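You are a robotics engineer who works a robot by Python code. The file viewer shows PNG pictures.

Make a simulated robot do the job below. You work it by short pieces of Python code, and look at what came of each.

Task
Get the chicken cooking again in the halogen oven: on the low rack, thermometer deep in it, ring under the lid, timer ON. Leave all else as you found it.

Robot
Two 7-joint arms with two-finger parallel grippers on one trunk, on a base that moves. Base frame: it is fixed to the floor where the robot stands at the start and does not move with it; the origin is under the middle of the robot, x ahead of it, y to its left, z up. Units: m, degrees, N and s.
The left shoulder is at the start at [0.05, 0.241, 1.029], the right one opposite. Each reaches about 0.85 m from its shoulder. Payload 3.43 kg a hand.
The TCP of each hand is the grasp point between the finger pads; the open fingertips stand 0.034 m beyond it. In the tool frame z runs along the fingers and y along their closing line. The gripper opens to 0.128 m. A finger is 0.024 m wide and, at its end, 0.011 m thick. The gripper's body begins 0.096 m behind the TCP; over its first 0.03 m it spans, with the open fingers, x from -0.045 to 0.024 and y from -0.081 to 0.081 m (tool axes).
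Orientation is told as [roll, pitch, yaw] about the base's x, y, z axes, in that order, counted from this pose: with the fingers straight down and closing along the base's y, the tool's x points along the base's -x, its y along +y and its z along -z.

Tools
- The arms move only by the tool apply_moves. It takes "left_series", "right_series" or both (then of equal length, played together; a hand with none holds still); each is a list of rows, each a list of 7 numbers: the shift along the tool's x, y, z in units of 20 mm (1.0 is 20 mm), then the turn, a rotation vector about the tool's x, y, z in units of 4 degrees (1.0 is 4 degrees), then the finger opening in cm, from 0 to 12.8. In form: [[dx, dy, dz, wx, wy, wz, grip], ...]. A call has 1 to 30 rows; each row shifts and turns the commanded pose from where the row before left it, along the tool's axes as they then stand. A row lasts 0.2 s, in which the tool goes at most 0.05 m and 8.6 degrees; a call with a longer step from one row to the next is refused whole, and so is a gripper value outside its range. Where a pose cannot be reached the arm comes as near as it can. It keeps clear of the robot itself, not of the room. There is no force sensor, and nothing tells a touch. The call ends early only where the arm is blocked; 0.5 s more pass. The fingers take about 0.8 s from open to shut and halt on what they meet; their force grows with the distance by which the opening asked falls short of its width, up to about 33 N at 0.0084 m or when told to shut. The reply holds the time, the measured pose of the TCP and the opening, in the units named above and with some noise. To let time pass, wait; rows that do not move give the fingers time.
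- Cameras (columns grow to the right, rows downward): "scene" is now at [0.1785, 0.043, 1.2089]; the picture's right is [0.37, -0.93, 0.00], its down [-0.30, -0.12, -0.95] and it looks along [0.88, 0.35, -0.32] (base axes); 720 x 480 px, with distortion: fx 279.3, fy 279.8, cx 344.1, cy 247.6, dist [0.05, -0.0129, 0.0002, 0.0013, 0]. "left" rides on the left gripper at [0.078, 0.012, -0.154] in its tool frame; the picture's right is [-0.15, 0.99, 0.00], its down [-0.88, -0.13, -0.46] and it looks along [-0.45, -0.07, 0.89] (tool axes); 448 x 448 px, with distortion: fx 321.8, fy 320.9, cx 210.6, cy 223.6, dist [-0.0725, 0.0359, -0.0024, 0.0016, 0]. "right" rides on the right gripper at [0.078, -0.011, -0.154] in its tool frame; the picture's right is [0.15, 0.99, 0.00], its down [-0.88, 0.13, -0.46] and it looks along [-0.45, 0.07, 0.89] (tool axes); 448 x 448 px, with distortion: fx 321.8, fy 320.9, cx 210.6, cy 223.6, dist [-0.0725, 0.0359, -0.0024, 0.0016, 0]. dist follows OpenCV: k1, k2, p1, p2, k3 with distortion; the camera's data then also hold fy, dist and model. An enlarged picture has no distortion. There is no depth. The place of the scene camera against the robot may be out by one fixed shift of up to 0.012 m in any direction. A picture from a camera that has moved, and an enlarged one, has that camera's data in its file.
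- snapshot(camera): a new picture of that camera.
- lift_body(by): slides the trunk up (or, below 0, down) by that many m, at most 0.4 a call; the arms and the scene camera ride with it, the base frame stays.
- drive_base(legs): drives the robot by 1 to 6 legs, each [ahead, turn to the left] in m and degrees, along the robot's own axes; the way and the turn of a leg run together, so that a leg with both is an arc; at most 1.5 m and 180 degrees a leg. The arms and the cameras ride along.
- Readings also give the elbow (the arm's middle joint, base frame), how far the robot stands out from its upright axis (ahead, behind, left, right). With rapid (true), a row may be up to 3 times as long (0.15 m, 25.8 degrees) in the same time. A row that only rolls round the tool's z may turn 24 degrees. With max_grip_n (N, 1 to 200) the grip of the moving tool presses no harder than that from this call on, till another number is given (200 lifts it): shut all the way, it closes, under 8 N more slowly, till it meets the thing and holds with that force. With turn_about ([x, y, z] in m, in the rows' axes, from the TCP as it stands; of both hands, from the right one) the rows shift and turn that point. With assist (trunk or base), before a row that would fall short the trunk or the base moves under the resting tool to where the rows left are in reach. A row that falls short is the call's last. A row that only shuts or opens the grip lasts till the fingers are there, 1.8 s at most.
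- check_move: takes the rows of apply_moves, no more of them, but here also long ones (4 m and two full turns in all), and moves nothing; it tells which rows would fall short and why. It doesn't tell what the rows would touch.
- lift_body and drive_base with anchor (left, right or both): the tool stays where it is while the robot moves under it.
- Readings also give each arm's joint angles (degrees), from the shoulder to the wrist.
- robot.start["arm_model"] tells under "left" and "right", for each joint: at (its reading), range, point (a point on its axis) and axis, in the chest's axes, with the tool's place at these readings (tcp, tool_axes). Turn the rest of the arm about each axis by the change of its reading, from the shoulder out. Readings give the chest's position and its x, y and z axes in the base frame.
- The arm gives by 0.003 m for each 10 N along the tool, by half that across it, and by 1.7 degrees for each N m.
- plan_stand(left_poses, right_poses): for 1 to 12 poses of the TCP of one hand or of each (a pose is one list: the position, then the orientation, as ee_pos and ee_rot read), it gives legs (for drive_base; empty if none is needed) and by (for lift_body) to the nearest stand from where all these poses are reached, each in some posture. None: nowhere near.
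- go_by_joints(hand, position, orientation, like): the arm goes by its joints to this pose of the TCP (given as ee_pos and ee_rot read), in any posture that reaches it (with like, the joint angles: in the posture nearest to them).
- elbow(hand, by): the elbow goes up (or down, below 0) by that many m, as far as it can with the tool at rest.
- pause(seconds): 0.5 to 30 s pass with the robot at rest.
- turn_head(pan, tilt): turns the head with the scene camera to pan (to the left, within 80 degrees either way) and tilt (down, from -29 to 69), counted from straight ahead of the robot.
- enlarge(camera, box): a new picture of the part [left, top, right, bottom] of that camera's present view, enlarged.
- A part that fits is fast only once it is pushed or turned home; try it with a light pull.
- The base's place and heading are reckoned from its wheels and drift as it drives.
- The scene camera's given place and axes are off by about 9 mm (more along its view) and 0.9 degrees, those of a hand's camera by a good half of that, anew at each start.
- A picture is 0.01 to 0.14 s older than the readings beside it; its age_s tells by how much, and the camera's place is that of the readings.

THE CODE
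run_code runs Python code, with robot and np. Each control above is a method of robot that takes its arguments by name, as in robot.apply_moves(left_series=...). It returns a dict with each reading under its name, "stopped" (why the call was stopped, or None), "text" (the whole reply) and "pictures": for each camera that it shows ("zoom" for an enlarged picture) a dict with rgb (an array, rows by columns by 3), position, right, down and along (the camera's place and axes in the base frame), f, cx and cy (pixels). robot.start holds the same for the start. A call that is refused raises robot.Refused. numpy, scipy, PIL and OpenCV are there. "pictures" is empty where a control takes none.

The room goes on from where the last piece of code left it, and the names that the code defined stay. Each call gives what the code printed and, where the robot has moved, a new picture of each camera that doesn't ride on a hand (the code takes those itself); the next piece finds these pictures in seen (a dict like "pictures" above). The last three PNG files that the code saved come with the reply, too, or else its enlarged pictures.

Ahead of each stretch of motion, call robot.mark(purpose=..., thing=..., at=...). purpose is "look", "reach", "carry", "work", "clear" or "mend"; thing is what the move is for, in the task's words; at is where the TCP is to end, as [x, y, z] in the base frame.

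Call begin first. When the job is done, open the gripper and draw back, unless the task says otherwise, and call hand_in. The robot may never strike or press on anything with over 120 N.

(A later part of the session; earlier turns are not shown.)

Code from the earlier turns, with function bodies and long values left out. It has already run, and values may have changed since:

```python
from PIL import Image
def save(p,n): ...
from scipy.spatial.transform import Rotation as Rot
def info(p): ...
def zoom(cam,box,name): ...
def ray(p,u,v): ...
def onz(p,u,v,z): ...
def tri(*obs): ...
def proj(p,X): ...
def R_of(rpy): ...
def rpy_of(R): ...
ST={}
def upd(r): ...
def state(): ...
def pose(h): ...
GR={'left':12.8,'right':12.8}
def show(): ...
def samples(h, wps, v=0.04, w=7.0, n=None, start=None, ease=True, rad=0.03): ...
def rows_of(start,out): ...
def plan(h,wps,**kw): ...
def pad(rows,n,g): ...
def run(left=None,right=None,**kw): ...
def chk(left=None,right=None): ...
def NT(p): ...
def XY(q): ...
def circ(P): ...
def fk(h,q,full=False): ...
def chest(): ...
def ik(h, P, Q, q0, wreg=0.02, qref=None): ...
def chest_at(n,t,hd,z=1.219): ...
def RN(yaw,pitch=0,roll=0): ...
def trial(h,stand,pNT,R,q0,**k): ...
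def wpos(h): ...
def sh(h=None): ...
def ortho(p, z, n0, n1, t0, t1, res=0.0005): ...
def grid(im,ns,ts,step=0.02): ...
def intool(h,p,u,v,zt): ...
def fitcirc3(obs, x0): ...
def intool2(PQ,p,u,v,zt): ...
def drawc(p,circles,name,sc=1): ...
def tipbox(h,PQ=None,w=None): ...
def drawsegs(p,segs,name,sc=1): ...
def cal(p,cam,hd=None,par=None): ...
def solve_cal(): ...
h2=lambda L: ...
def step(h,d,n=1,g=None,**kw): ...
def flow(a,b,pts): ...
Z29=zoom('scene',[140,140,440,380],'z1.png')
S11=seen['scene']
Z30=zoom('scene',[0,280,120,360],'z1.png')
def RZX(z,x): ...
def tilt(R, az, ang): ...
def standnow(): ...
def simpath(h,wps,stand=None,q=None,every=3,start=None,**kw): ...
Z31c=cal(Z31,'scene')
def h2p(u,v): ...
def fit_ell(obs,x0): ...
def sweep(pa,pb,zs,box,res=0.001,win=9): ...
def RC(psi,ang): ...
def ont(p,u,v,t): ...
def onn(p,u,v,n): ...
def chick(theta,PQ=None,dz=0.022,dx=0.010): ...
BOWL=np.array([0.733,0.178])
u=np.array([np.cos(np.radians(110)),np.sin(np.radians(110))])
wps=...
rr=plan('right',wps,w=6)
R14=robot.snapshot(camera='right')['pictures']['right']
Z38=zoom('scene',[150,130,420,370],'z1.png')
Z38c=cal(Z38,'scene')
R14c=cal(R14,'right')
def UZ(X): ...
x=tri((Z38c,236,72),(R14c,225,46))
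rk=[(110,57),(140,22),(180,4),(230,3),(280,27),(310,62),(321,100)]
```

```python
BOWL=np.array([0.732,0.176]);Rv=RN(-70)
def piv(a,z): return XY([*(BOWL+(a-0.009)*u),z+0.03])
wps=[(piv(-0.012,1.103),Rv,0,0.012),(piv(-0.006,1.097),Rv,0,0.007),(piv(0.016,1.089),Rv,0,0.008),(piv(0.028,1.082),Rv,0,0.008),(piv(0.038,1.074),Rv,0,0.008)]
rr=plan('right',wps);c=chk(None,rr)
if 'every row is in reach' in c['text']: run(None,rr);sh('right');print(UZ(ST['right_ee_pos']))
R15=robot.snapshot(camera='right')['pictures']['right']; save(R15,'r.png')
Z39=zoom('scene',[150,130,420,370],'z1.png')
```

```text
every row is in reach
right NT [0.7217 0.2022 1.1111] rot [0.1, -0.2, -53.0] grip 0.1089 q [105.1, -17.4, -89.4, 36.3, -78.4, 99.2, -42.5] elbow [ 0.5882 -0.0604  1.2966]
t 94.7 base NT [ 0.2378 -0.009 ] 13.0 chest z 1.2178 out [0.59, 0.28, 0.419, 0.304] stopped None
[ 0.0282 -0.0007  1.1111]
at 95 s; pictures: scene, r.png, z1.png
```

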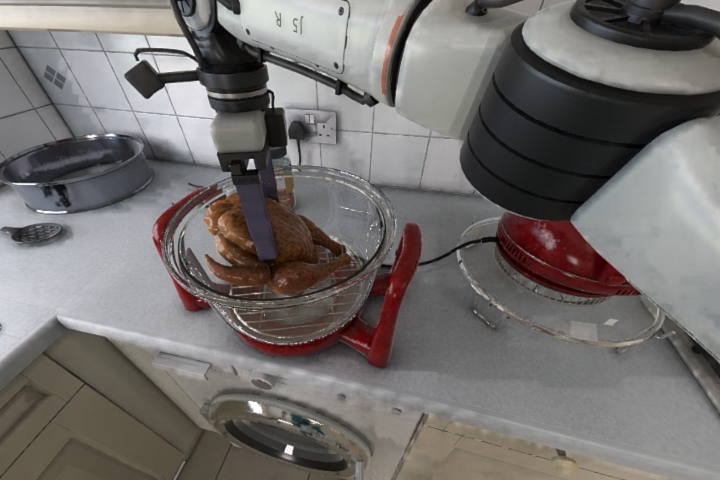

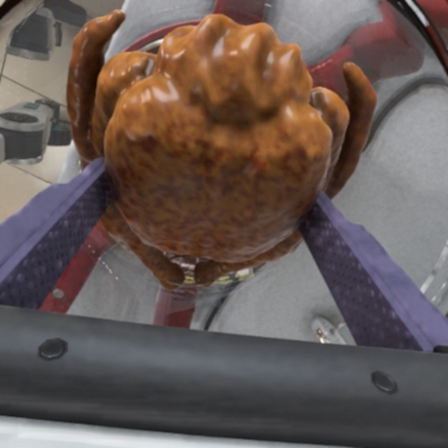

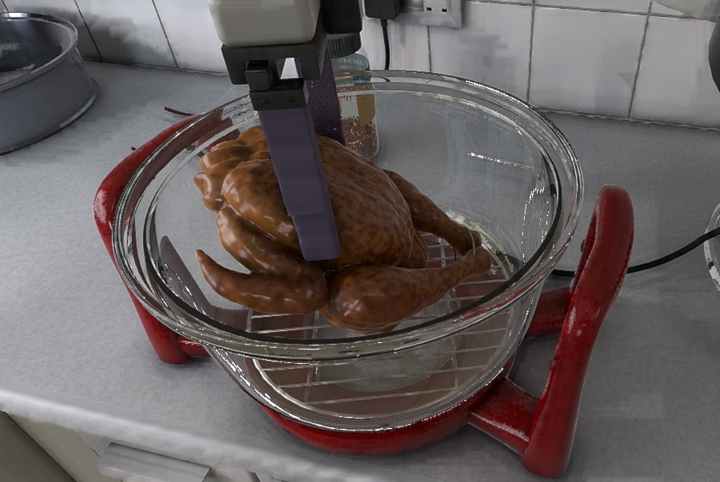

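```python
Z39c=cal(Z39,'scene');R15c=cal(R15,'right')
for nm,a,b in [('near leg',(484,262),(172,279)),('near wing tip',(198,252),(121,13)),('neck',(200,163),(215,17))]:
    x=tri((Z39c,*a),(R15c,*b));print(nm,UZ(x[0]),x[1])
Z40=zoom('scene',[240,240,380,345],'z1.png')
# bowl wall profile from the silhouette
Z29c=cal(Z29,'scene',29.9)
for uv in [(535,275),(520,315),(503,345),(185,320),(215,360),(250,388)]:
    o,d=ray(Z29c,*uv);o=NT(o);d=NT(d);s=np.linspace(0.3,0.8,500);X=o+np.outer(s,d);r=np.linalg.norm(X[:,:2]-[0.733,0.178],axis=1)
    k=np.argmin(r-0.17*X[:,2]);print(uv,round(r[k],4),round(X[k,2],3))
```

```text
near leg [-0.0893 -0.0194  1.0098] [0.0002, 0.0002]
near wing tip [ 0.1125 -0.0543  1.0801] [0.0001, 0.0001]
neck [ 0.1102 -0.0102  1.1221] [0.0027, 0.0027]
(535, 275) 0.1502 1.016
(520, 315) 0.1414 0.963
(503, 345) 0.1277 0.91
(185, 320) 0.1538 1.042
(215, 360) 0.1493 0.992
(250, 388) 0.1356 0.935
at 95 s; pictures: z1.png
```

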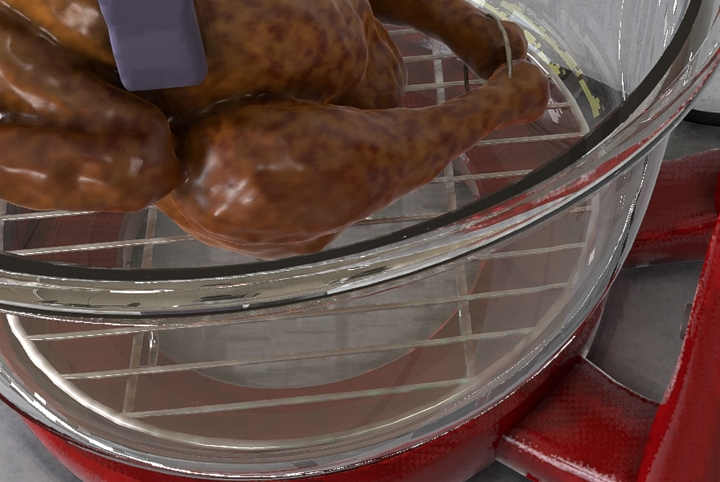

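```python
def tcp(a,z): return XY([*(BOWL+a*u),z])
wps=[(tcp(0.027,1.119),Rv,0,0.006),(tcp(-0.006,1.119),Rv,0,0.011),(tcp(-0.006,1.109),Rv,0,0.006),(tcp(0.012,1.099),Rv,0,0.008),(tcp(0.026,1.088),Rv,0,0.008)]
st=(tcp(0.029,1.104),Rv)
rr=plan('right',wps,start=st);c=chk(None,rr)
if 'every row is in reach' in c['text']: run(None,rr);sh('right');print(UZ(ST['right_ee_pos']))
R16=robot.snapshot(camera='right')['pictures']['right']; save(R16,'r.png')
Z41=zoom('scene',[150,130,420,370],'z1.png')
```

```text
right hand would fall short: row 2, 3 (row 2: the arm would meet the robot's body; short by 0.006 m and 0.0 degrees; another posture of the arm reaches the last pose; with assist the robot looks for a place from which the rows are in reach)
at 95 s; pictures: scene, r.png, z1.png
```

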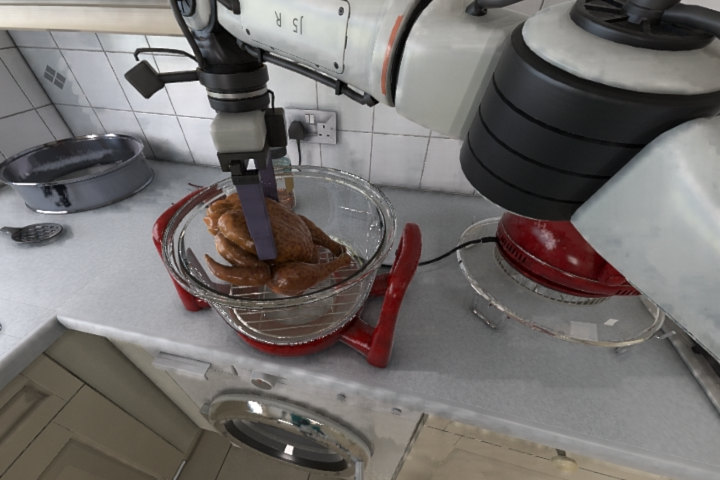

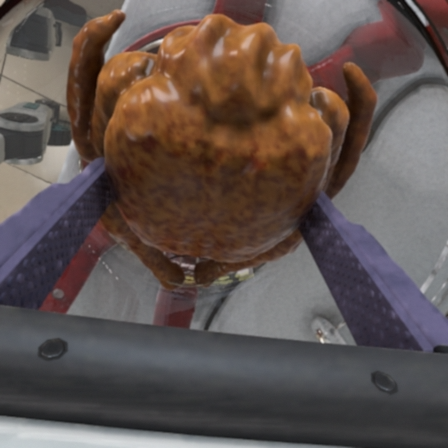

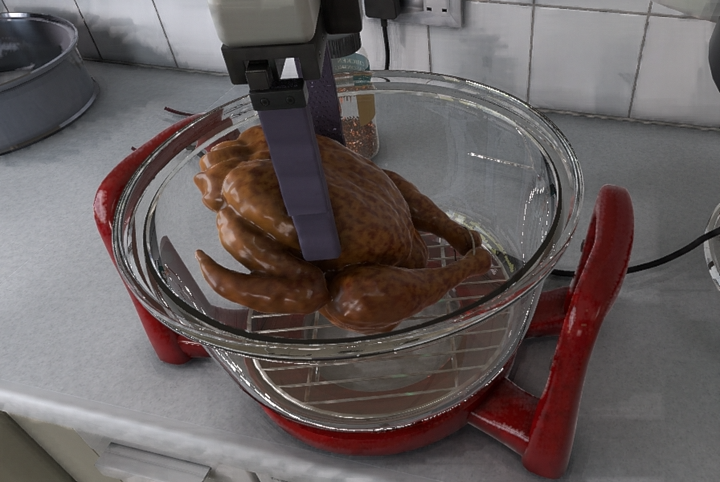

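```python
CMD={'right':(tcp(0.029,1.104)+XY([0.0005,0.0016,0.0006]),Rv),'left':None}
def adv(PQ,rows):
    P,Q=PQ
    for r_ in rows:
        P=P+Q@np.array(r_[:3])*0.02;Q=Q@Rot.from_rotvec(np.radians(np.array(r_[3:6])*4)).as_matrix()
    return P,Q
def cplan(h,wps,**kw): return plan(h,wps,start=CMD[h] or pose(h),**kw)
def go(left=None,right=None,force=False,**kw):
    if not force:
        n=max(len(left or []),len(right or []))
        c=robot.check_move(**{k:pad(v,n,GR[k[:-7]])[:30] for k,v in (('left_series',left),('right_series',right)) if v is not None})
        if 'every row is in reach' not in c['text']: print('NOT RUN:',c['text']);return False
    old={h:CMD[h] or pose(h) for h in CMD}
    r=run(left,right,**kw)
    for h,rows in (('left',left),('right',right)):
        if rows is not None:
            CMD[h]=None if r['stopped'] else adv(old[h],rows)
            sh(h)
            if CMD[h]: print('   lag',NT(pose(h)[0]-CMD[h][0]),np.degrees(Rot.from_matrix(CMD[h][1].T@pose(h)[1]).as_rotvec()).round(1))
    return not r['stopped']
wps=[(tcp(0.022,1.111),Rv,0,0.006),(tcp(0.010,1.119),Rv,0,0.008),(tcp(-0.008,1.119),Rv,0,0.011),(tcp(-0.008,1.109),Rv,0,0.006),(tcp(0.010,1.099),Rv,0,0.008),(tcp(0.022,1.089),Rv,0,0.008)]
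go(None,cplan('right',wps))
R16=robot.snapshot(camera='right')['pictures']['right']; save(R16,'r.png')
Z41=zoom('scene',[150,130,420,370],'z1.png')
```

```text
right NT [0.721  0.2012 1.1039] rot [1.2, 1.4, -52.5] grip 0.1087 q [104.3, -14.1, -88.9, 41.9, -78.6, 96.8, -40.6] elbow [ 0.6006 -0.0784  1.2906]
t 97.7 base NT [ 0.2378 -0.0089] 13.0 chest z 1.219 out [0.589, 0.28, 0.419, 0.301] stopped None
   lag [-0.0034  0.0045  0.0149] [-1.2  1.4 -0.5]
at 98 s; pictures: scene, r.png, z1.png
```

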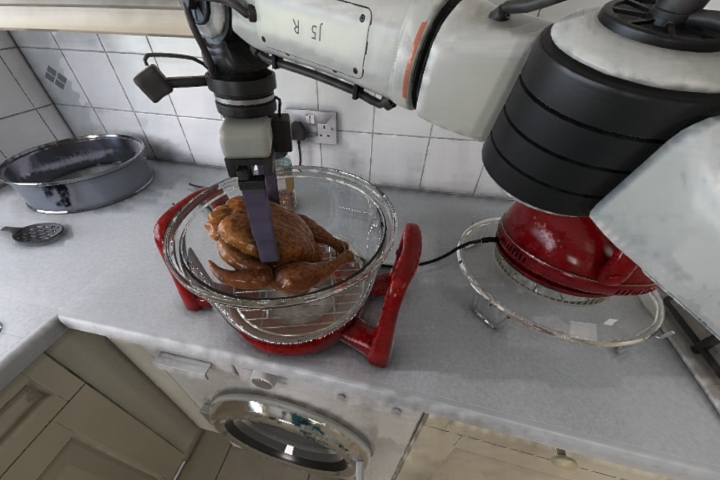

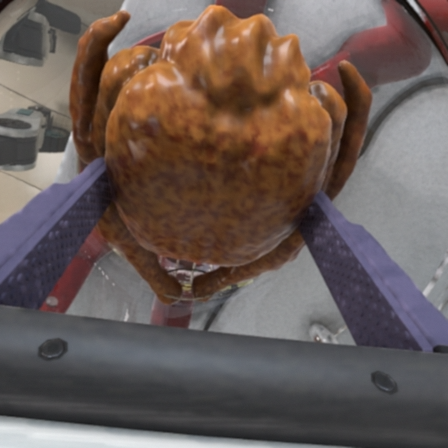

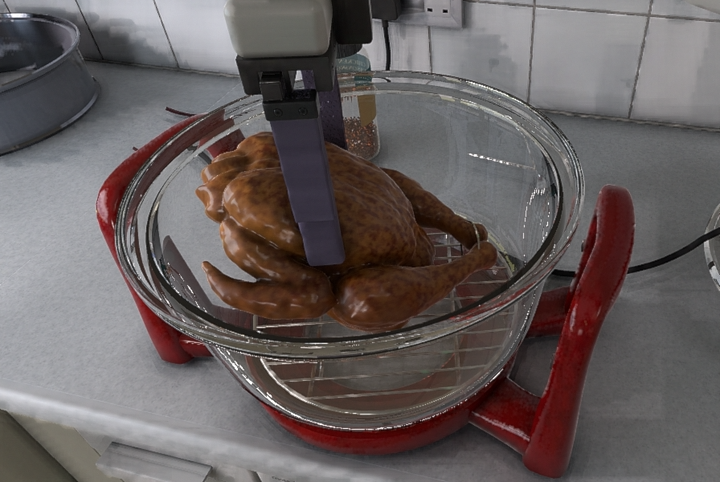

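```python
Z41c=cal(Z41,'scene');R16c=cal(R16,'right')
for nm,a,b in [('near leg',(489,256),(170,294)),('near wing tip',(204,264),(128,13)),('neck',(203,175),(217,8))]:
    x=tri((Z41c,*a),(R16c,*b));print(nm,UZ(x[0]),x[1])
go(None,cplan('right',[(tcp(0.024,1.103),Rv,0,0.007)],ease=False))
R17=robot.snapshot(camera='right')['pictures']['right']; Image.fromarray(R17['rgb']).resize((896,896),Image.BICUBIC).save('r.png')
Z42=zoom('scene',[240,240,380,345],'z1.png')
```

```text
near leg [-0.0934 -0.0182  1.0159] [0.001, 0.001]
near wing tip [ 0.1136 -0.0547  1.0686] [0.0001, 0.0001]
neck [ 0.1126 -0.0122  1.1135] [0.003, 0.003]
right NT [0.7239 0.1982 1.1082] rot [0.6, 0.3, -52.8] grip 0.1087 q [104.8, -15.3, -89.2, 39.6, -78.6, 98.3, -41.5] elbow [ 0.5919 -0.0726  1.2932]
t 98.5 base NT [ 0.2379 -0.009 ] 13.0 chest z 1.2167 out [0.591, 0.28, 0.419, 0.303] stopped None
   lag [ 0.0001 -0.0003  0.0052] [-0.6  0.3 -0.2]
at 99 s; pictures: scene, r.png, z1.png
```

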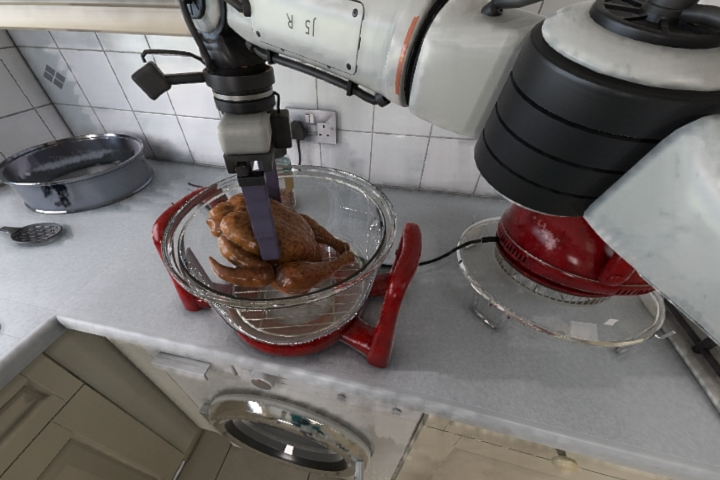

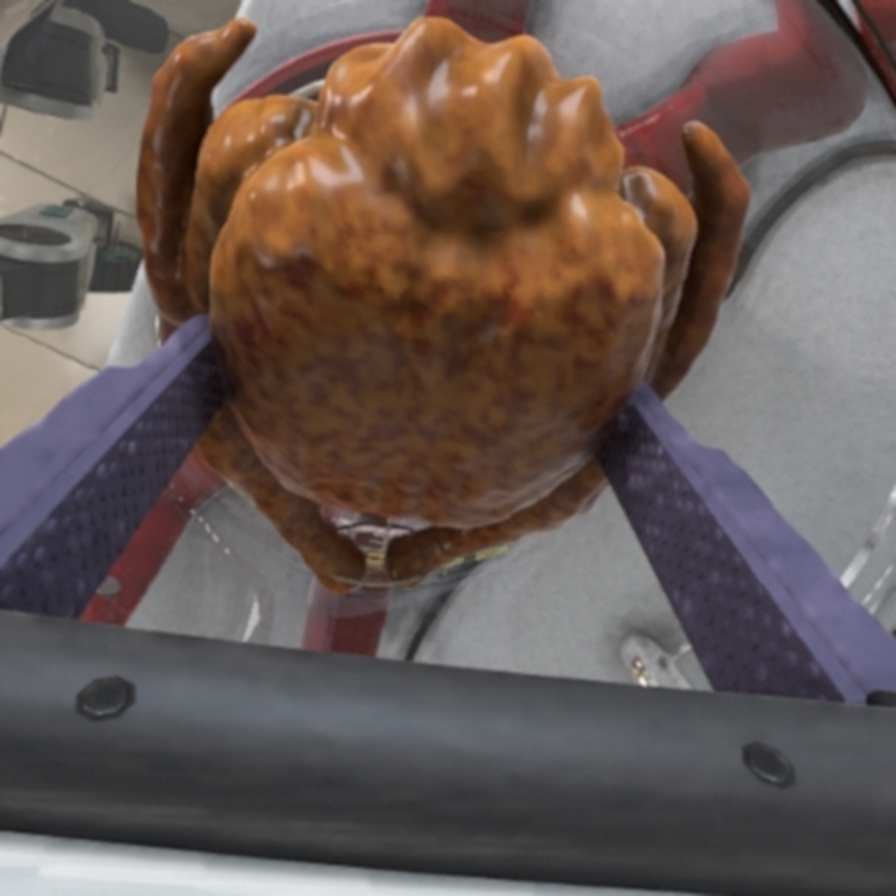

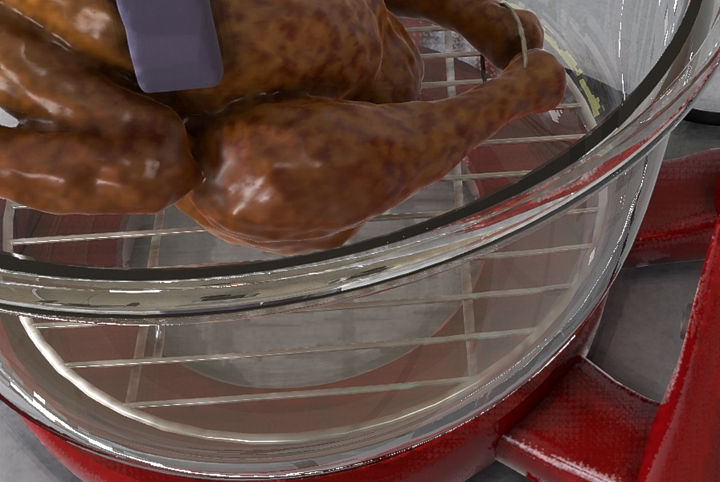

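```python
wps=[(tcp(0.020,1.113),Rv,0,0.005),(tcp(0.014,1.128),Rv,0,0.005),(tcp(-0.010,1.130),Rv,0,0.008)]
go(None,cplan('right',wps))
R18=robot.snapshot(camera='right')['pictures']['right']; save(R18,'r.png')
Z43=zoom('scene',[150,130,420,370],'z1.png')
```

```text
right NT [0.735  0.1647 1.1308] rot [0.2, -0.3, -52.8] grip 0.1087 q [107.0, -9.5, -88.1, 44.8, -77.7, 101.1, -41.5] elbow [ 0.6076 -0.1021  1.3067]
t 101.1 base NT [ 0.2378 -0.009 ] 13.0 chest z 1.2179 out [0.595, 0.28, 0.419, 0.299] stopped None
   lag [-0.0004 -0.0019  0.0008] [-0.2 -0.3 -0.2]
at 101 s; pictures: scene, r.png, z1.png
```

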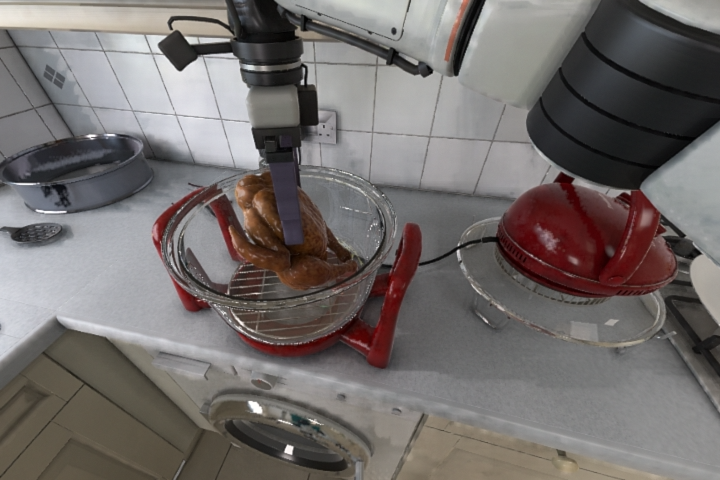

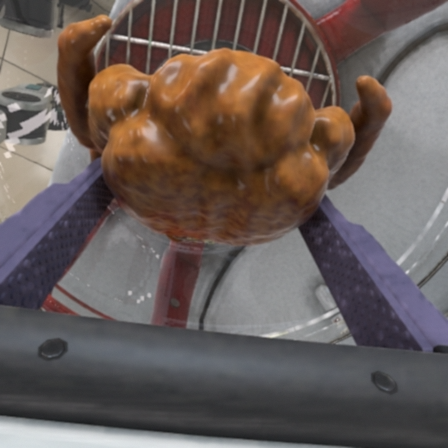

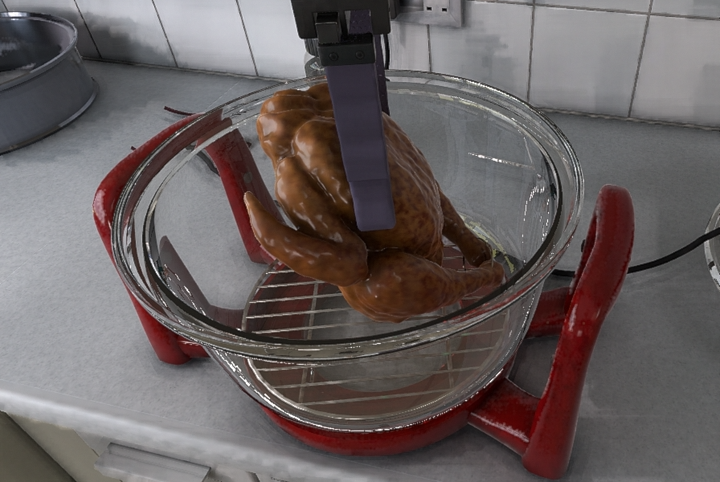

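```python
Z43c=cal(Z43,'scene')
def onlat(p,a,b,lat):
    o,d=ray(p,a,b);o2=UZ(o);d2=UZ(o+d)-o2;return o2+d2*(lat-o2[1])/d2[1]
print('leg outer',onlat(Z43c,505,272,-0.02),'neck',onlat(Z43c,259,118,-0.008))
def pv(a,z,lean=0):
    R=RC(-70,lean);return (XY([*(BOWL+a*u),z])-R@np.array([0.009,0,0.03]),R,0)
tl=-0.060
wps=[(*pv(-0.037,1.101),0.009),(*pv(-0.037,1.091),0.005)]
for th in (47,39,31,24,18):
    wps.append((*pv(tl+0.1315*np.cos(np.radians(th+25)),0.9615+0.1315*np.sin(np.radians(th+25)),(55-th)*0.17),0.009))
go(None,cplan('right',wps))
R19=robot.snapshot(camera='right')['pictures']['right']; save(R19,'r.png')
Z44=zoom('scene',[150,130,420,370],'z1.png')
```

```text
leg outer [-0.1073 -0.02    0.9959] neck [ 0.0602 -0.008   1.1524]
right NT [0.7243 0.1971 1.0844] rot [0.6, 5.7, -52.8] grip 0.1086 q [101.3, -9.2, -87.8, 48.9, -78.7, 92.7, -38.4] elbow [ 0.6149 -0.1009  1.2789]
t 104.9 base NT [ 0.2379 -0.009 ] 13.0 chest z 1.2179 out [0.59, 0.28, 0.419, 0.299] stopped None
   lag [ 0.0004 -0.0014  0.0044] [-0.6 -0.6 -0.2]
at 105 s; pictures: scene, r.png, z1.png
```

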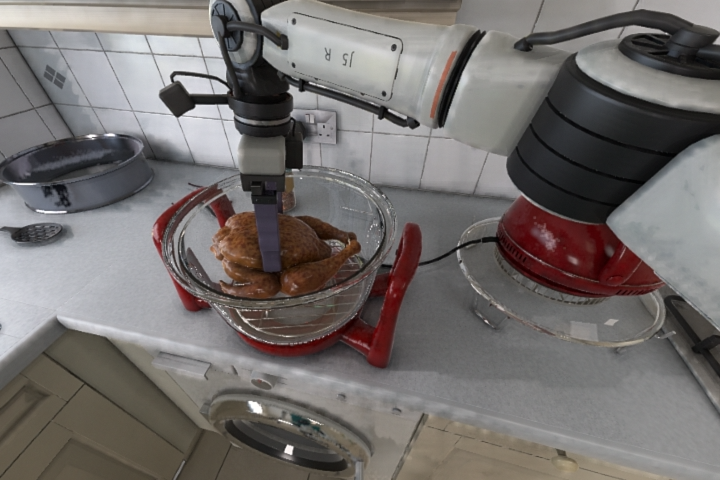

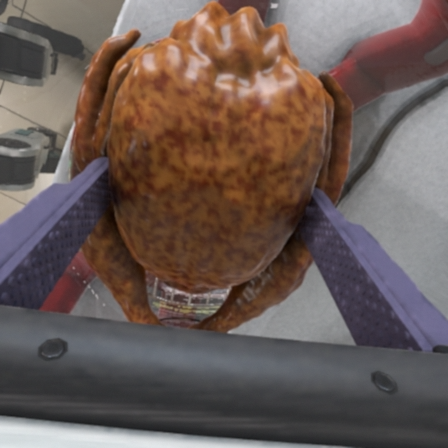

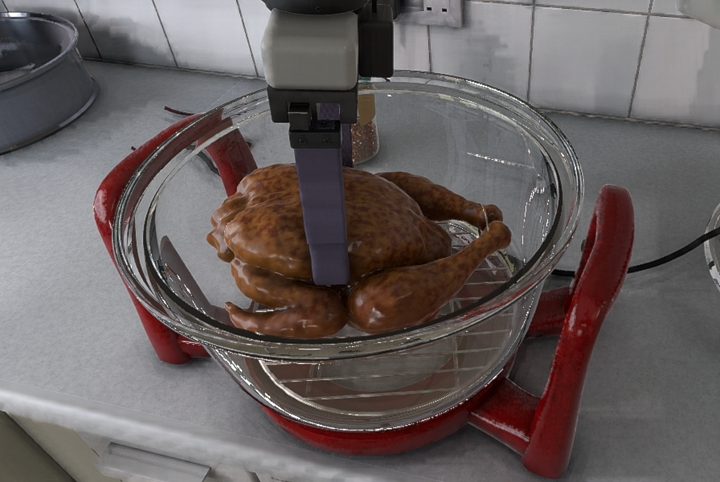

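```python
Z44c=cal(Z44,'scene');R19c=cal(R19,'right')
for nm,a,b in [('near wing tip',(227,305),(138,33)),('neck',(209,238),(214,3))]:
    x=tri((Z44c,*a),(R19c,*b));print(nm,UZ(x[0]),x[1])
print('leg',onlat(Z44c,499,235,-0.02))
wps=[(*pv(0.041,1.040,7),0.005),(*pv(0.044,1.031,7),0.005)]
go(None,cplan('right',wps))
R20=robot.snapshot(camera='right')['pictures']['right']; save(R20,'r.png')
Z45=zoom('scene',[150,130,420,370],'z1.png')
```

```text
near wing tip [ 0.1071 -0.0545  1.0257] [0.0018, 0.0018]
neck [ 0.1198 -0.0135  1.0574] [0.0009, 0.0009]
leg [-0.101  -0.02    1.0391]
right NT [0.7214 0.2045 1.0604] rot [0.2, 6.7, -52.9] grip 0.1083 q [98.7, -9.4, -88.6, 49.3, -79.5, 90.2, -38.1] elbow [ 0.6199 -0.103   1.2656]
t 106.3 base NT [ 0.2378 -0.009 ] 13.0 chest z 1.2187 out [0.591, 0.28, 0.419, 0.299] stopped None
   lag [ 0.0002 -0.001   0.0007] [-0.2 -0.3 -0.1]
at 106 s; pictures: scene, r.png, z1.png
```

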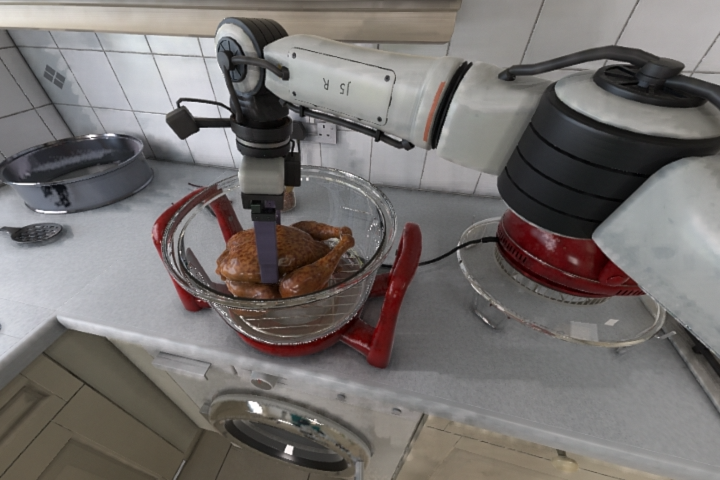

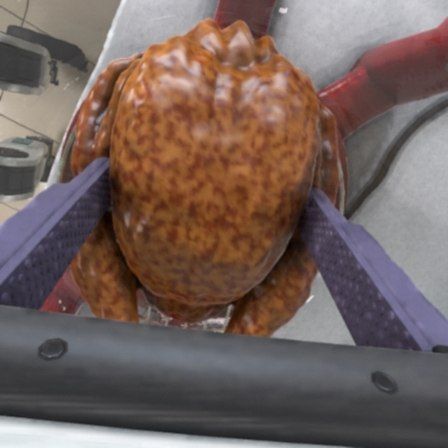

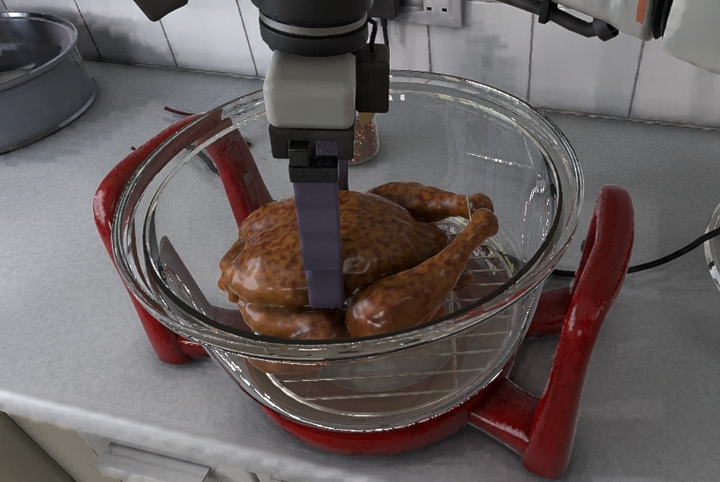

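```python
Z45c=cal(Z45,'scene');R20c=cal(R20,'right')
x=tri((Z45c,222,277),(R20c,209,20));nk=UZ(x[0]);print('neck',nk,x[1])
lg=onlat(Z45c,484,222,-0.02);print('leg',lg,'pitch',np.degrees(np.arctan2(nk[2]-lg[2],nk[0]-lg[0]))+10.3)
print('tail',onlat(Z45c,472,278,0.0),'top',onlat(Z45c,330,191,0.02))
Z46=zoom('scene',[200,240,340,345],'z1.png')
```

```text
neck [ 0.1237 -0.0156  1.0177] [0.0014, 0.0014]
leg [-0.0889 -0.02    1.0546] pitch 0.4594723073836473
tail [-0.081   0.      0.9716] top [0.0304 0.02   1.0675]
at 106 s; pictures: z1.png
```

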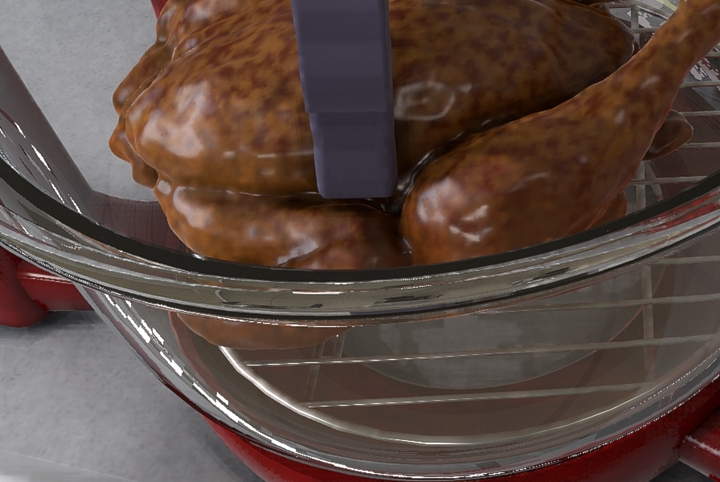

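```python
robot.mark(purpose='clear',thing='chicken',at=XY([0.74,0.08,1.19]).tolist())
P0,Q0=CMD['right']
rows=[[0,0,0.05,0,0,0,12.8],[0,0,0,0,0,0,12.8],[0,0,0,0,0,0,12.8]]
GR['right']=12.8
st=adv(CMD['right'],rows)
rows+=plan('right',[(tcp(0.028,1.10),RC(-70,7),12.8,0.018),(tcp(-0.01,1.16),RC(-72,12),12.8),(XY([0.76,0.07,1.19]),tilt(RN(-80),70,22),8.0)],start=st)
go(None,rows)
R21=robot.snapshot(camera='right')['pictures']['right']; Image.fromarray(R21['rgb']).resize((896,896),Image.BICUBIC).save('r.png')
Z47=zoom('scene',[150,130,420,370],'z1.png')
```

```text
right NT [0.758  0.068  1.1922] rot [11.7, 18.6, -60.8] grip 0.0797 q [108.0, 24.6, -80.3, 82.6, -77.2, 87.0, -25.9] elbow [ 0.6322 -0.2795  1.3116]
t 110.1 base NT [ 0.2378 -0.009 ] 13.0 chest z 1.2169 out [0.581, 0.28, 0.419, 0.419] stopped None
   lag [-0.002  -0.002   0.0022] [-0.2 -0.3 -0.3]
at 110 s; pictures: scene, r.png, z1.png
```

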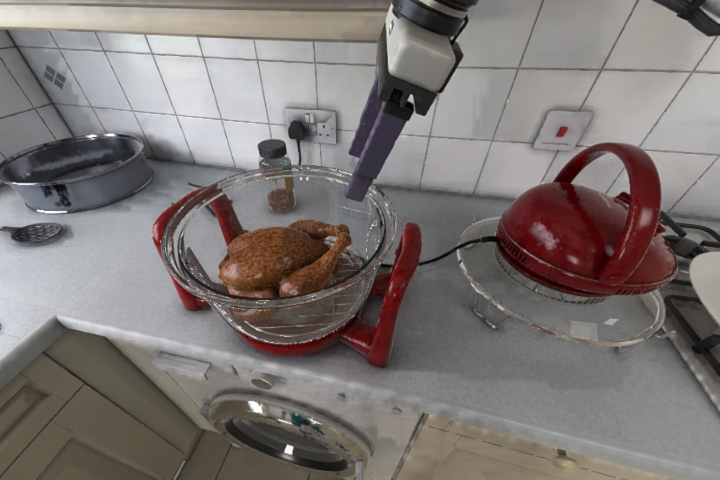

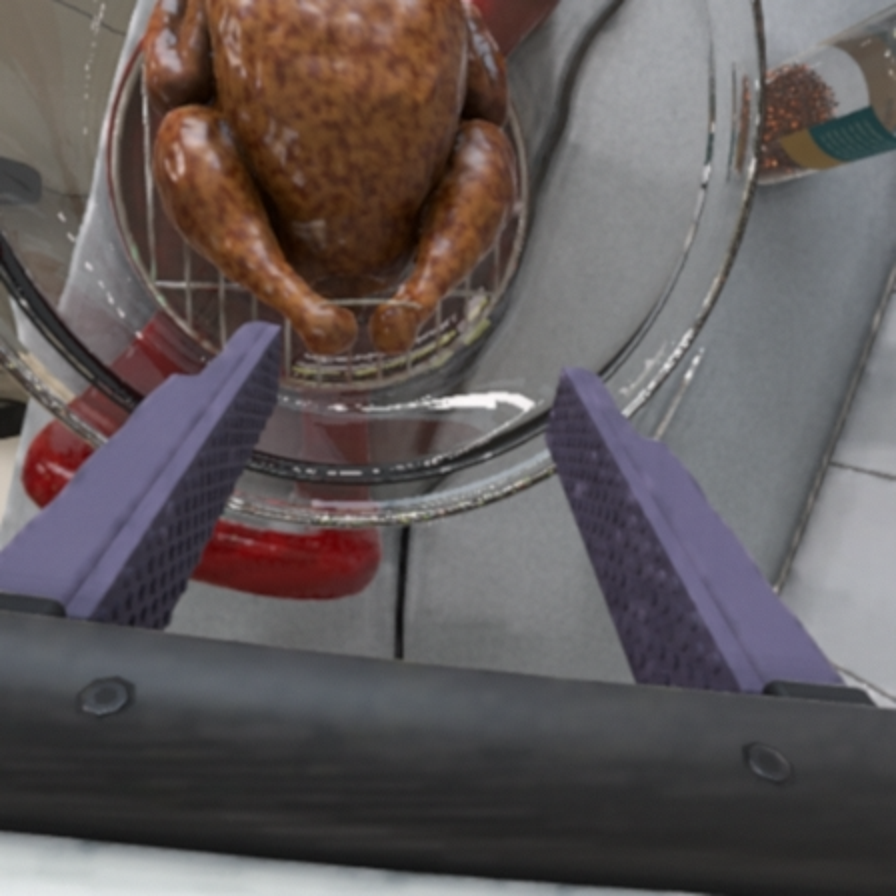

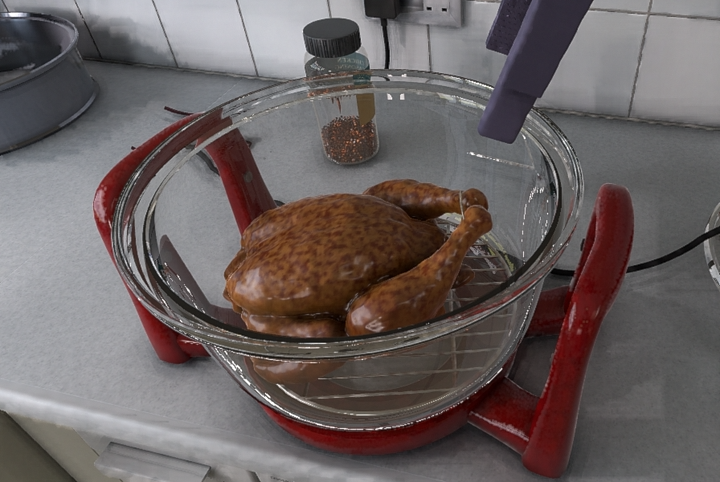

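```python
R21c=cal(R21,'right');Z30c=cal(Z30,'scene',29.9);Z47c=cal(Z47,'scene')
x=tri((Z47c,467,153),(R21c,*h2p(701,349)));print('tip',NT(x[0]),x[1])
print('tip on counter',NT(onz(Z47c,467,153,0.902)),NT(onz(R21c,*h2p(701,349),0.902)))
print('dial face centre',NT(onz(Z30c,478,252,0.927)),'back',NT(onz(Z30c,430,260,0.927)))
print('dial top/bottom',onn(Z30c,445,170,1.03),onn(Z30c,465,340,1.01))
S14=seen['scene'];S14c=cal(S14,'scene')
Z48=zoom('scene',[440,130,700,360],'z1.png');Z48c=cal(Z48,'scene')
print('R16 dial',NT(onz(cal(R17,'right'),*h2p(660,675),0.93)))
S15=cal(seen['scene'],'scene')
lid=fitcirc3([(S14c,[(457,255),(470,222),(475,292),(520,322),(600,344),(650,336),(665,312)]),(cal(S11,'scene',29.9),[(183,295),(195,262),(200,320),(245,331),(300,313),(333,280),(334,258)])],[0.86,-0.26,0.97,0.16]);print('lid rim',lid)
```

```text
tip [1.0186 0.1628 0.9291] [0.0028, 0.0028]
tip on counter [1.0578 0.1753 0.902 ] [1.039  0.1652 0.902 ]
dial face centre [1.0025 0.0452 0.927 ] back [1.0089 0.057  0.927 ]
dial top/bottom [1.03   0.0445 0.9428] [1.01   0.0632 0.8914]
R16 dial [1.0055 0.0379 0.93  ]
lid rim (array([ 0.8663, -0.2739,  0.9565,  0.164 ]), np.float64(4.481133599863143))
at 110 s; pictures: z1.png
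```

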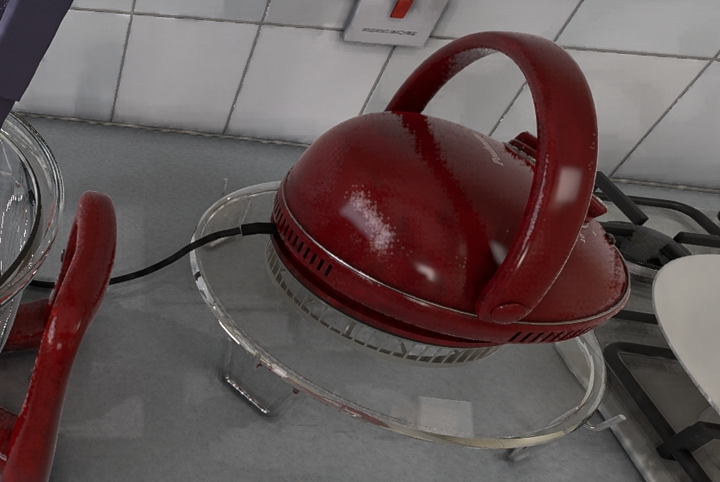

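```python
def sd_box(X,lo,hi):
    d=np.maximum(np.array(lo)-X,X-np.array(hi));return np.linalg.norm(np.maximum(d,0),axis=1)+np.minimum(d.max(1),0)
def sd_cyl(X,c,r,z0,z1):
    d=np.c_[np.linalg.norm(X[:,:2]-c,axis=1)-r,np.maximum(z0-X[:,2],X[:,2]-z1)];return np.linalg.norm(np.maximum(d,0),axis=1)+np.minimum(d.max(1),0)
OBS={'cupboard':lambda X:sd_box(X,[0.86,-0.015,1.285],[1.3,1.4,2.2]),
 'cupknob':lambda X:np.linalg.norm(X-[0.84,0.02,1.37],axis=1)-0.02,
 'bowl':lambda X:sd_cyl(X,BOWL,0.17,0.9,1.107),
 'handleR':lambda X:sd_box(X,[0.61,-0.035,0.9],[0.83,0.03,1.08]),
 'lidhead':lambda X:np.linalg.norm((X-[0.866,-0.275,1.01]),axis=1)-0.115,
 'lidglass':lambda X:sd_cyl(X,np.array([0.866,-0.274]),0.168,0.9,0.975),
 'lidhandle':lambda X:sd_box(X,[0.75,-0.33,1.0],[0.98,-0.26,1.19]),
 'counter':lambda X:sd_box(X,[0.59,-1.4,0],[1.3,1.4,0.9]),
 'wall':lambda X:1.21-X[:,0]}
def handpts(P,Q,g,side):
    w=g/200;L=[]
    for s in(-1,1):
        for z in(0.028,0.0,-0.04,-0.08):
            for x in(-0.007,0.007): L.append([x,s*(w+0.0055+(0.004 if z<=0 else 0)),z,0.006 if z>0 else 0.009])
    for y in(-0.062,0,0.062):
        for x in(-0.027,0.005):
            for z in(-0.114,-0.145): L.append([x,y,z,0.02])
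    L+=[[0.085,side*0.012,-0.168,0.028],[0,0,-0.18,0.045],[0,0,-0.236,0.058]]
    L=np.array(L);return np.array([NT(P+Q@p[:3]) for p in L]),L[:,3]
def clearance(h,wps,stand=None,q=None,start=None,skip=(),every=1,**kw):
    stand=stand or standnow();q=np.array(ST[h+'_joint angles']) if q is None else q
    st,out=samples(h,wps,start=start or CMD[h],**kw);c,C=chest_at(*stand)
    for i,(P,Q,g) in enumerate(out):
        q,e,a,pts=ik(h,C.T@(P-c),C.T@Q,q)
        X,r=handpts(P,Q,g,1 if h=='left' else -1);s_,el,wr=[NT(c+C@pts[k]) for k in(1,3,5)]
        A=np.array([el+(wr-el)*f for f in(0,.2,.4,.6,.8)]+[s_+(el-s_)*f for f in(.5,.75)]);ra=np.array([.065,.055,.045,.04,.04,.055,.055])
        dh={k:(f(X)-r).min() for k,f in OBS.items() if k not in skip};da={k:(f(A)-ra).min() for k,f in OBS.items() if k not in skip}
        kh=min(dh,key=dh.get);ka=min(da,key=da.get)
        if i%every==0 or i==len(out)-1 or e>0.003: print(i,np.round(NT(P),3),'q',np.round(q).astype(int),'e%.3f'%e,'el',np.round(el,2),'hand %s %.3f'%(kh,dh[kh]),'arm %s %.3f'%(ka,da[ka]))
    return q
def Rth(az,beta,alpha):
    R=tilt(RN(az+180),az,beta);return R@Rot.from_euler('x',-alpha,degrees=True).as_matrix()
Rg=Rth(73,33,9);print(NT(Rg[:,0]),NT(Rg[:,1]),NT(Rg[:,2]))
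D=XY([1.005,0.05,0.926])
wps=[(XY([0.84,-0.03,1.15]),Rth(80,28,9),7),(XY([0.93,-0.02,1.06]),Rg,7),(D-Rg[:,2]*0.09,Rg,7),(D-Rg[:,2]*0.025,Rg,7)]
clearance('right',wps,stand=(0.2378,-0.009,24))
```

```text
[0.2452 0.802  0.5446] [ 0.9196 -0.3702  0.1312] [ 0.3069  0.4687 -0.8283]
0 [0.771 0.056 1.184] q [108  44 -80  96 -78  87 -18] e0.000 el [ 0.67 -0.3   1.29] hand cupknob 0.009 arm lidhandle 0.067
1 [0.794 0.027 1.173] q [106  50 -81  97 -80  85 -16] e0.000 el [ 0.66 -0.33  1.28] hand cupboard 0.004 arm lidhandle 0.063
2 [ 0.817 -0.002  1.161] q [104  55 -81  98 -81  82 -15] e0.000 el [ 0.65 -0.36  1.27] hand bowl 0.014 arm lidhandle 0.065
3 [ 0.84 -0.03  1.15] q [102  60 -81  97 -82  79 -14] e0.000 el [ 0.64 -0.38  1.26] hand cupknob 0.021 arm lidhandle 0.065
4 [ 0.867 -0.027  1.123] q [ 99  59 -83  94 -84  74 -16] e0.000 el [ 0.64 -0.37  1.25] hand handleR 0.005 arm lidhandle 0.049
5 [ 0.895 -0.024  1.095] q [ 95  58 -84  90 -86  69 -17] e0.000 el [ 0.65 -0.37  1.24] hand cupboard -0.015 arm lidhandle 0.032
6 [ 0.922 -0.021  1.068] q [ 92  56 -85  85 -87  64 -19] e0.000 el [ 0.66 -0.36  1.23] hand cupboard 0.007 arm lidhandle 0.010
7 [ 0.946 -0.011  1.04 ] q [ 89  52 -85  78 -87  60 -22] e0.000 el [ 0.66 -0.34  1.22] hand handleR 0.026 arm lidhandle -0.009
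8 [0.968 0.002 1.012] q [ 86  47 -85  69 -86  57 -26] e0.000 el [ 0.67 -0.31  1.21] hand handleR 0.022 arm lidhandle -0.020
9 [0.984 0.018 0.982] q [ 83  42 -85  62 -86  55 -30] e0.000 el [ 0.68 -0.28  1.19] hand handleR 0.028 arm lidhandle -0.029
10 [0.993 0.032 0.958] q [ 81  37 -85  55 -85  53 -32] e0.000 el [ 0.68 -0.26  1.18] hand counter 0.020 arm lidhandle -0.017
11 [0.997 0.038 0.947] q [ 80  35 -85  52 -85  52 -34] e0.000 el [ 0.69 -0.25  1.17] hand counter 0.008 arm lidhandle -0.008
at 110 s; pictures: none, as the robot has not moved
```

```python
x=tri((Z48c,507,309),(Z31c,185,322));print('lid pivot',NT(x[0]),x[1])
x=tri((Z48c,492,33),(Z31c,50,81));print('lid handle top',NT(x[0]),x[1])
x=tri((Z48c,272,228),(cal(S11,'scene',29.9),209,276));print('cord',NT(x[0]),x[1])
print('oven handle',[NT(onz(R21c,*h2p(a,b),1.06)) for a,b in [(30,470),(200,580),(300,597),(380,560)]])
x=tri((Z47c,612,186),(R21c,*h2p(365,560)));print('oven handle top',NT(x[0]),x[1])
OBS['cupboard']=lambda X:np.minimum(sd_box(X,[0.885,-0.015,1.288],[1.3,1.4,2.2]),sd_box(X,[0.86,-0.015,1.325],[1.3,1.4,2.2]))
ang=np.linspace(0,np.pi,15);HP=np.c_[0.866-0.105*np.cos(ang),np.full(15,-0.29),1.06+0.11*np.sin(ang)]
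OBS['lidhandle']=lambda X:np.linalg.norm(X[:,None]-HP[None],axis=2).min(1)-0.02
OBS['handleR']=lambda X:sd_box(X,[0.61,-0.04,0.9],[0.81,0.03,1.075])
wps=[(XY([0.79,-0.04,1.165]),Rth(80,28,9),7),(XY([0.90,-0.06,1.09]),Rg,7),(D-Rg[:,2]*0.11,Rg,7),(D-Rg[:,2]*0.025,Rg,7)]
q=np.array(ST['right_joint angles'])
clearance('right',wps,stand=(0.2378,-0.009,22),q=q+[22,0,-10,0,-15,0,0])
```

```text
lid pivot [ 0.7295 -0.2684  1.0631] [0.001, 0.001]
lid handle top [ 0.9771 -0.314   1.1456] [0.0002, 0.0002]
cord [ 0.8363 -0.1606  1.0248] [0.0007, 0.0007]
oven handle [array([ 0.6373, -0.    ,  1.06  ]), array([ 0.7148, -0.0327,  1.06  ]), array([ 0.7604, -0.0317,  1.06  ]), array([ 0.7924, -0.0063,  1.06  ])]
oven handle top [ 0.7828 -0.0065  1.0735] [0.0029, 0.0029]
0 [0.764 0.054 1.186] q [115  42 -90  95 -73  82 -19] e0.000 el [ 0.65 -0.31  1.32] hand cupknob 0.013 arm cupknob 0.106
1 [0.773 0.023 1.179] q [114  49 -90 100 -74  80 -15] e0.000 el [ 0.64 -0.34  1.31] hand bowl 0.031 arm cupknob 0.131
2 [ 0.781 -0.008  1.172] q [114  55 -91 103 -76  78 -12] e0.000 el [ 0.63 -0.37  1.3 ] hand bowl 0.025 arm lidhandle 0.153
3 [ 0.79  -0.039  1.165] q [114  62 -91 106 -77  77  -9] e0.000 el [ 0.61 -0.4   1.28] hand bowl 0.031 arm lidhandle 0.157
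4 [ 0.82  -0.045  1.145] q [111  62 -92 103 -79  73 -12] e0.000 el [ 0.61 -0.4   1.28] hand bowl 0.026 arm lidhandle 0.139
5 [ 0.85  -0.051  1.124] q [108  62 -94  99 -80  68 -14] e0.000 el [ 0.62 -0.4   1.27] hand handleR 0.012 arm lidhandle 0.119
6 [ 0.88  -0.056  1.103] q [104  61 -95  94 -81  64 -17] e0.000 el [ 0.62 -0.4   1.26] hand handleR 0.025 arm lidhandle 0.094
7 [ 0.908 -0.054  1.082] q [101  59 -95  88 -81  61 -20] e0.000 el [ 0.63 -0.38  1.25] hand cupboard 0.025 arm lidhandle 0.072
8 [ 0.93  -0.035  1.059] q [ 98  54 -96  81 -81  58 -22] e0.000 el [ 0.65 -0.36  1.24] hand cupboard 0.024 arm lidhandle 0.058
9 [ 0.953 -0.017  1.036] q [ 95  48 -96  73 -80  55 -26] e0.000 el [ 0.66 -0.33  1.24] hand cupboard 0.041 arm lidhandle 0.044
10 [0.973 0.002 1.011] q [ 91  42 -95  65 -79  54 -29] e0.000 el [ 0.67 -0.3   1.22] hand handleR 0.046 arm lidhandle 0.038
11 [0.985 0.019 0.981] q [ 88  37 -95  58 -78  51 -32] e0.000 el [ 0.68 -0.28  1.21] hand counter 0.042 arm lidhandle 0.031
12 [0.993 0.032 0.957] q [ 85  33 -94  51 -77  50 -35] e0.000 el [ 0.68 -0.26  1.19] hand counter 0.019 arm lidhandle 0.031
13 [0.997 0.038 0.947] q [ 84  31 -94  48 -76  49 -37] e0.000 el [ 0.68 -0.24  1.19] hand counter 0.008 arm lidhandle 0.034
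at 110 s; pictures: none, as the robot has not moved
```

```python
robot.mark(purpose='reach',thing='thermometer',at=(D-Rg[:,2]*0.025).tolist())
upd(robot.drive_base(legs=[[0,9]],anchor='right'));CMD['right']=None;sh('right')
if not ST['stopped']:
    wps=[(XY([0.775,-0.04,1.17]),Rth(80,28,9),7),(XY([0.87,-0.065,1.12]),Rg,7),(XY([0.935,-0.04,1.055]),Rg,7,0.03)]
    clearance('right',wps)
    go(None,cplan('right',wps))
R22=robot.snapshot(camera='right')['pictures']['right']; Image.fromarray(R22['rgb']).resize((896,896),Image.BICUBIC).save('r.png')
```

```text
right NT [0.7589 0.0699 1.1921] rot [11.6, 19.0, -60.4] grip 0.0797 q [108.3, 37.9, -79.6, 92.6, -77.6, 88.8, -20.3] elbow [ 0.6656 -0.2861  1.2997]
t 112.5 base NT [ 0.2389 -0.0088] 22.1 chest z 1.2169 out [0.571, 0.28, 0.419, 0.483] stopped None
0 [0.761 0.054 1.189] q [108  42 -79  96 -78  88 -18] e0.000 el [ 0.66 -0.3   1.3 ] hand cupknob 0.013 arm cupknob 0.105
1 [0.766 0.022 1.183] q [107  49 -79 101 -79  86 -13] e0.000 el [ 0.65 -0.34  1.28] hand bowl 0.034 arm lidhandle 0.125
2 [ 0.771 -0.009  1.176] q [106  56 -79 106 -79  84  -9] e0.000 el [ 0.64 -0.37  1.27] hand bowl 0.029 arm lidhandle 0.137
3 [ 0.776 -0.04   1.169] q [105  62 -79 109 -80  82  -6] e0.000 el [ 0.62 -0.4   1.26] hand bowl 0.034 arm lidhandle 0.147
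4 [ 0.809 -0.049  1.152] q [102  64 -80 106 -82  78  -9] e0.000 el [ 0.62 -0.41  1.25] hand bowl 0.030 arm lidhandle 0.133
5 [ 0.843 -0.058  1.134] q [100  64 -81 101 -84  74 -12] e0.000 el [ 0.62 -0.41  1.25] hand handleR 0.021 arm lidhandle 0.116
6 [ 0.874 -0.064  1.116] q [ 97  63 -82  96 -85  70 -15] e0.000 el [ 0.62 -0.4   1.24] hand handleR 0.028 arm lidhandle 0.095
7 [ 0.893 -0.056  1.097] q [ 95  61 -83  92 -85  67 -17] e0.000 el [ 0.63 -0.39  1.23] hand cupboard 0.030 arm lidhandle 0.077
8 [ 0.913 -0.048  1.077] q [ 93  58 -84  87 -86  65 -20] e0.000 el [ 0.64 -0.38  1.23] hand cupboard 0.022 arm lidhandle 0.061
9 [ 0.928 -0.043  1.062] q [ 91  55 -84  82 -86  63 -22] e0.000 el [ 0.65 -0.37  1.22] hand cupboard 0.026 arm lidhandle 0.050
10 [ 0.935 -0.04   1.055] q [ 90  54 -84  80 -86  62 -23] e0.000 el [ 0.65 -0.36  1.22] hand cupboard 0.030 arm lidhandle 0.044
right NT [ 0.9349 -0.0397  1.0539] rot [8.9, 32.7, -90.0] grip 0.0696 q [89.6, 53.6, -83.3, 80.3, -86.3, 62.8, -22.6] elbow [ 0.6519 -0.361   1.2158]
t 115.0 base NT [ 0.2389 -0.0088] 22.1 chest z 1.2164 out [0.688, 0.28, 0.419, 0.541] stopped None
   lag [-0.0001  0.0003 -0.0011] [ 0.1 -0.3 -0. ]
at 115 s; pictures: scene, r.png
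```

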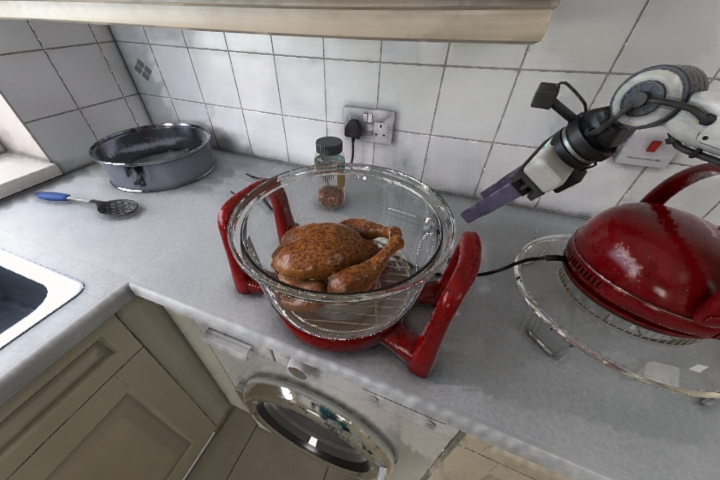

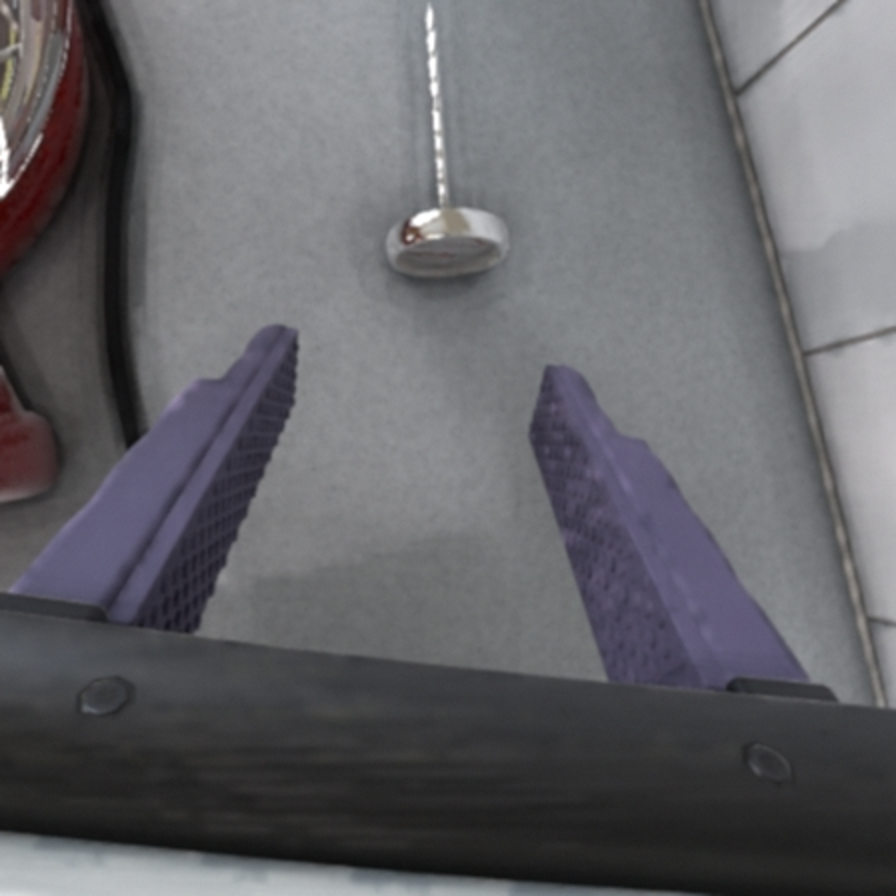

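```python
RZ22=zoom('right',[145,0,295,150],'z1.png');RZ22c=cal(RZ22,'right');R22c=cal(R22,'right')
Z49=zoom('scene',[385,185,475,265],'z2.png')
x=tri((R22c,*h2p(430,3)),(Z47c,467,153),(R21c,*h2p(701,349)));print('tip',NT(x[0]),x[1])
x=tri((R22c,*h2p(448,256)),(Z30c,478,252));print('face',NT(x[0]),x[1])
for z in (0.92,0.926):
    print([NT(onz(R22c,*h2p(a,b),z)) for a,b in [(386,250),(509,238),(444,208)]])
print('tip z=.903',NT(onz(R22c,*h2p(430,3),0.903)))
```

```text
tip [1.016  0.1628 0.9328] [0.0024, 0.0027, 0.0035]
face [0.9943 0.0431 0.9325] [0.0005, 0.0005]
[array([0.9698, 0.0546, 0.92  ]), array([1.0314, 0.0501, 0.92  ]), array([1.0028, 0.0701, 0.92  ])]
[array([0.9683, 0.0525, 0.926 ]), array([1.0286, 0.0481, 0.926 ]), array([1.0006, 0.0677, 0.926 ])]
tip z=.903 [1.0303 0.1885 0.903 ]
at 115 s; pictures: z1.png, z2.png
```

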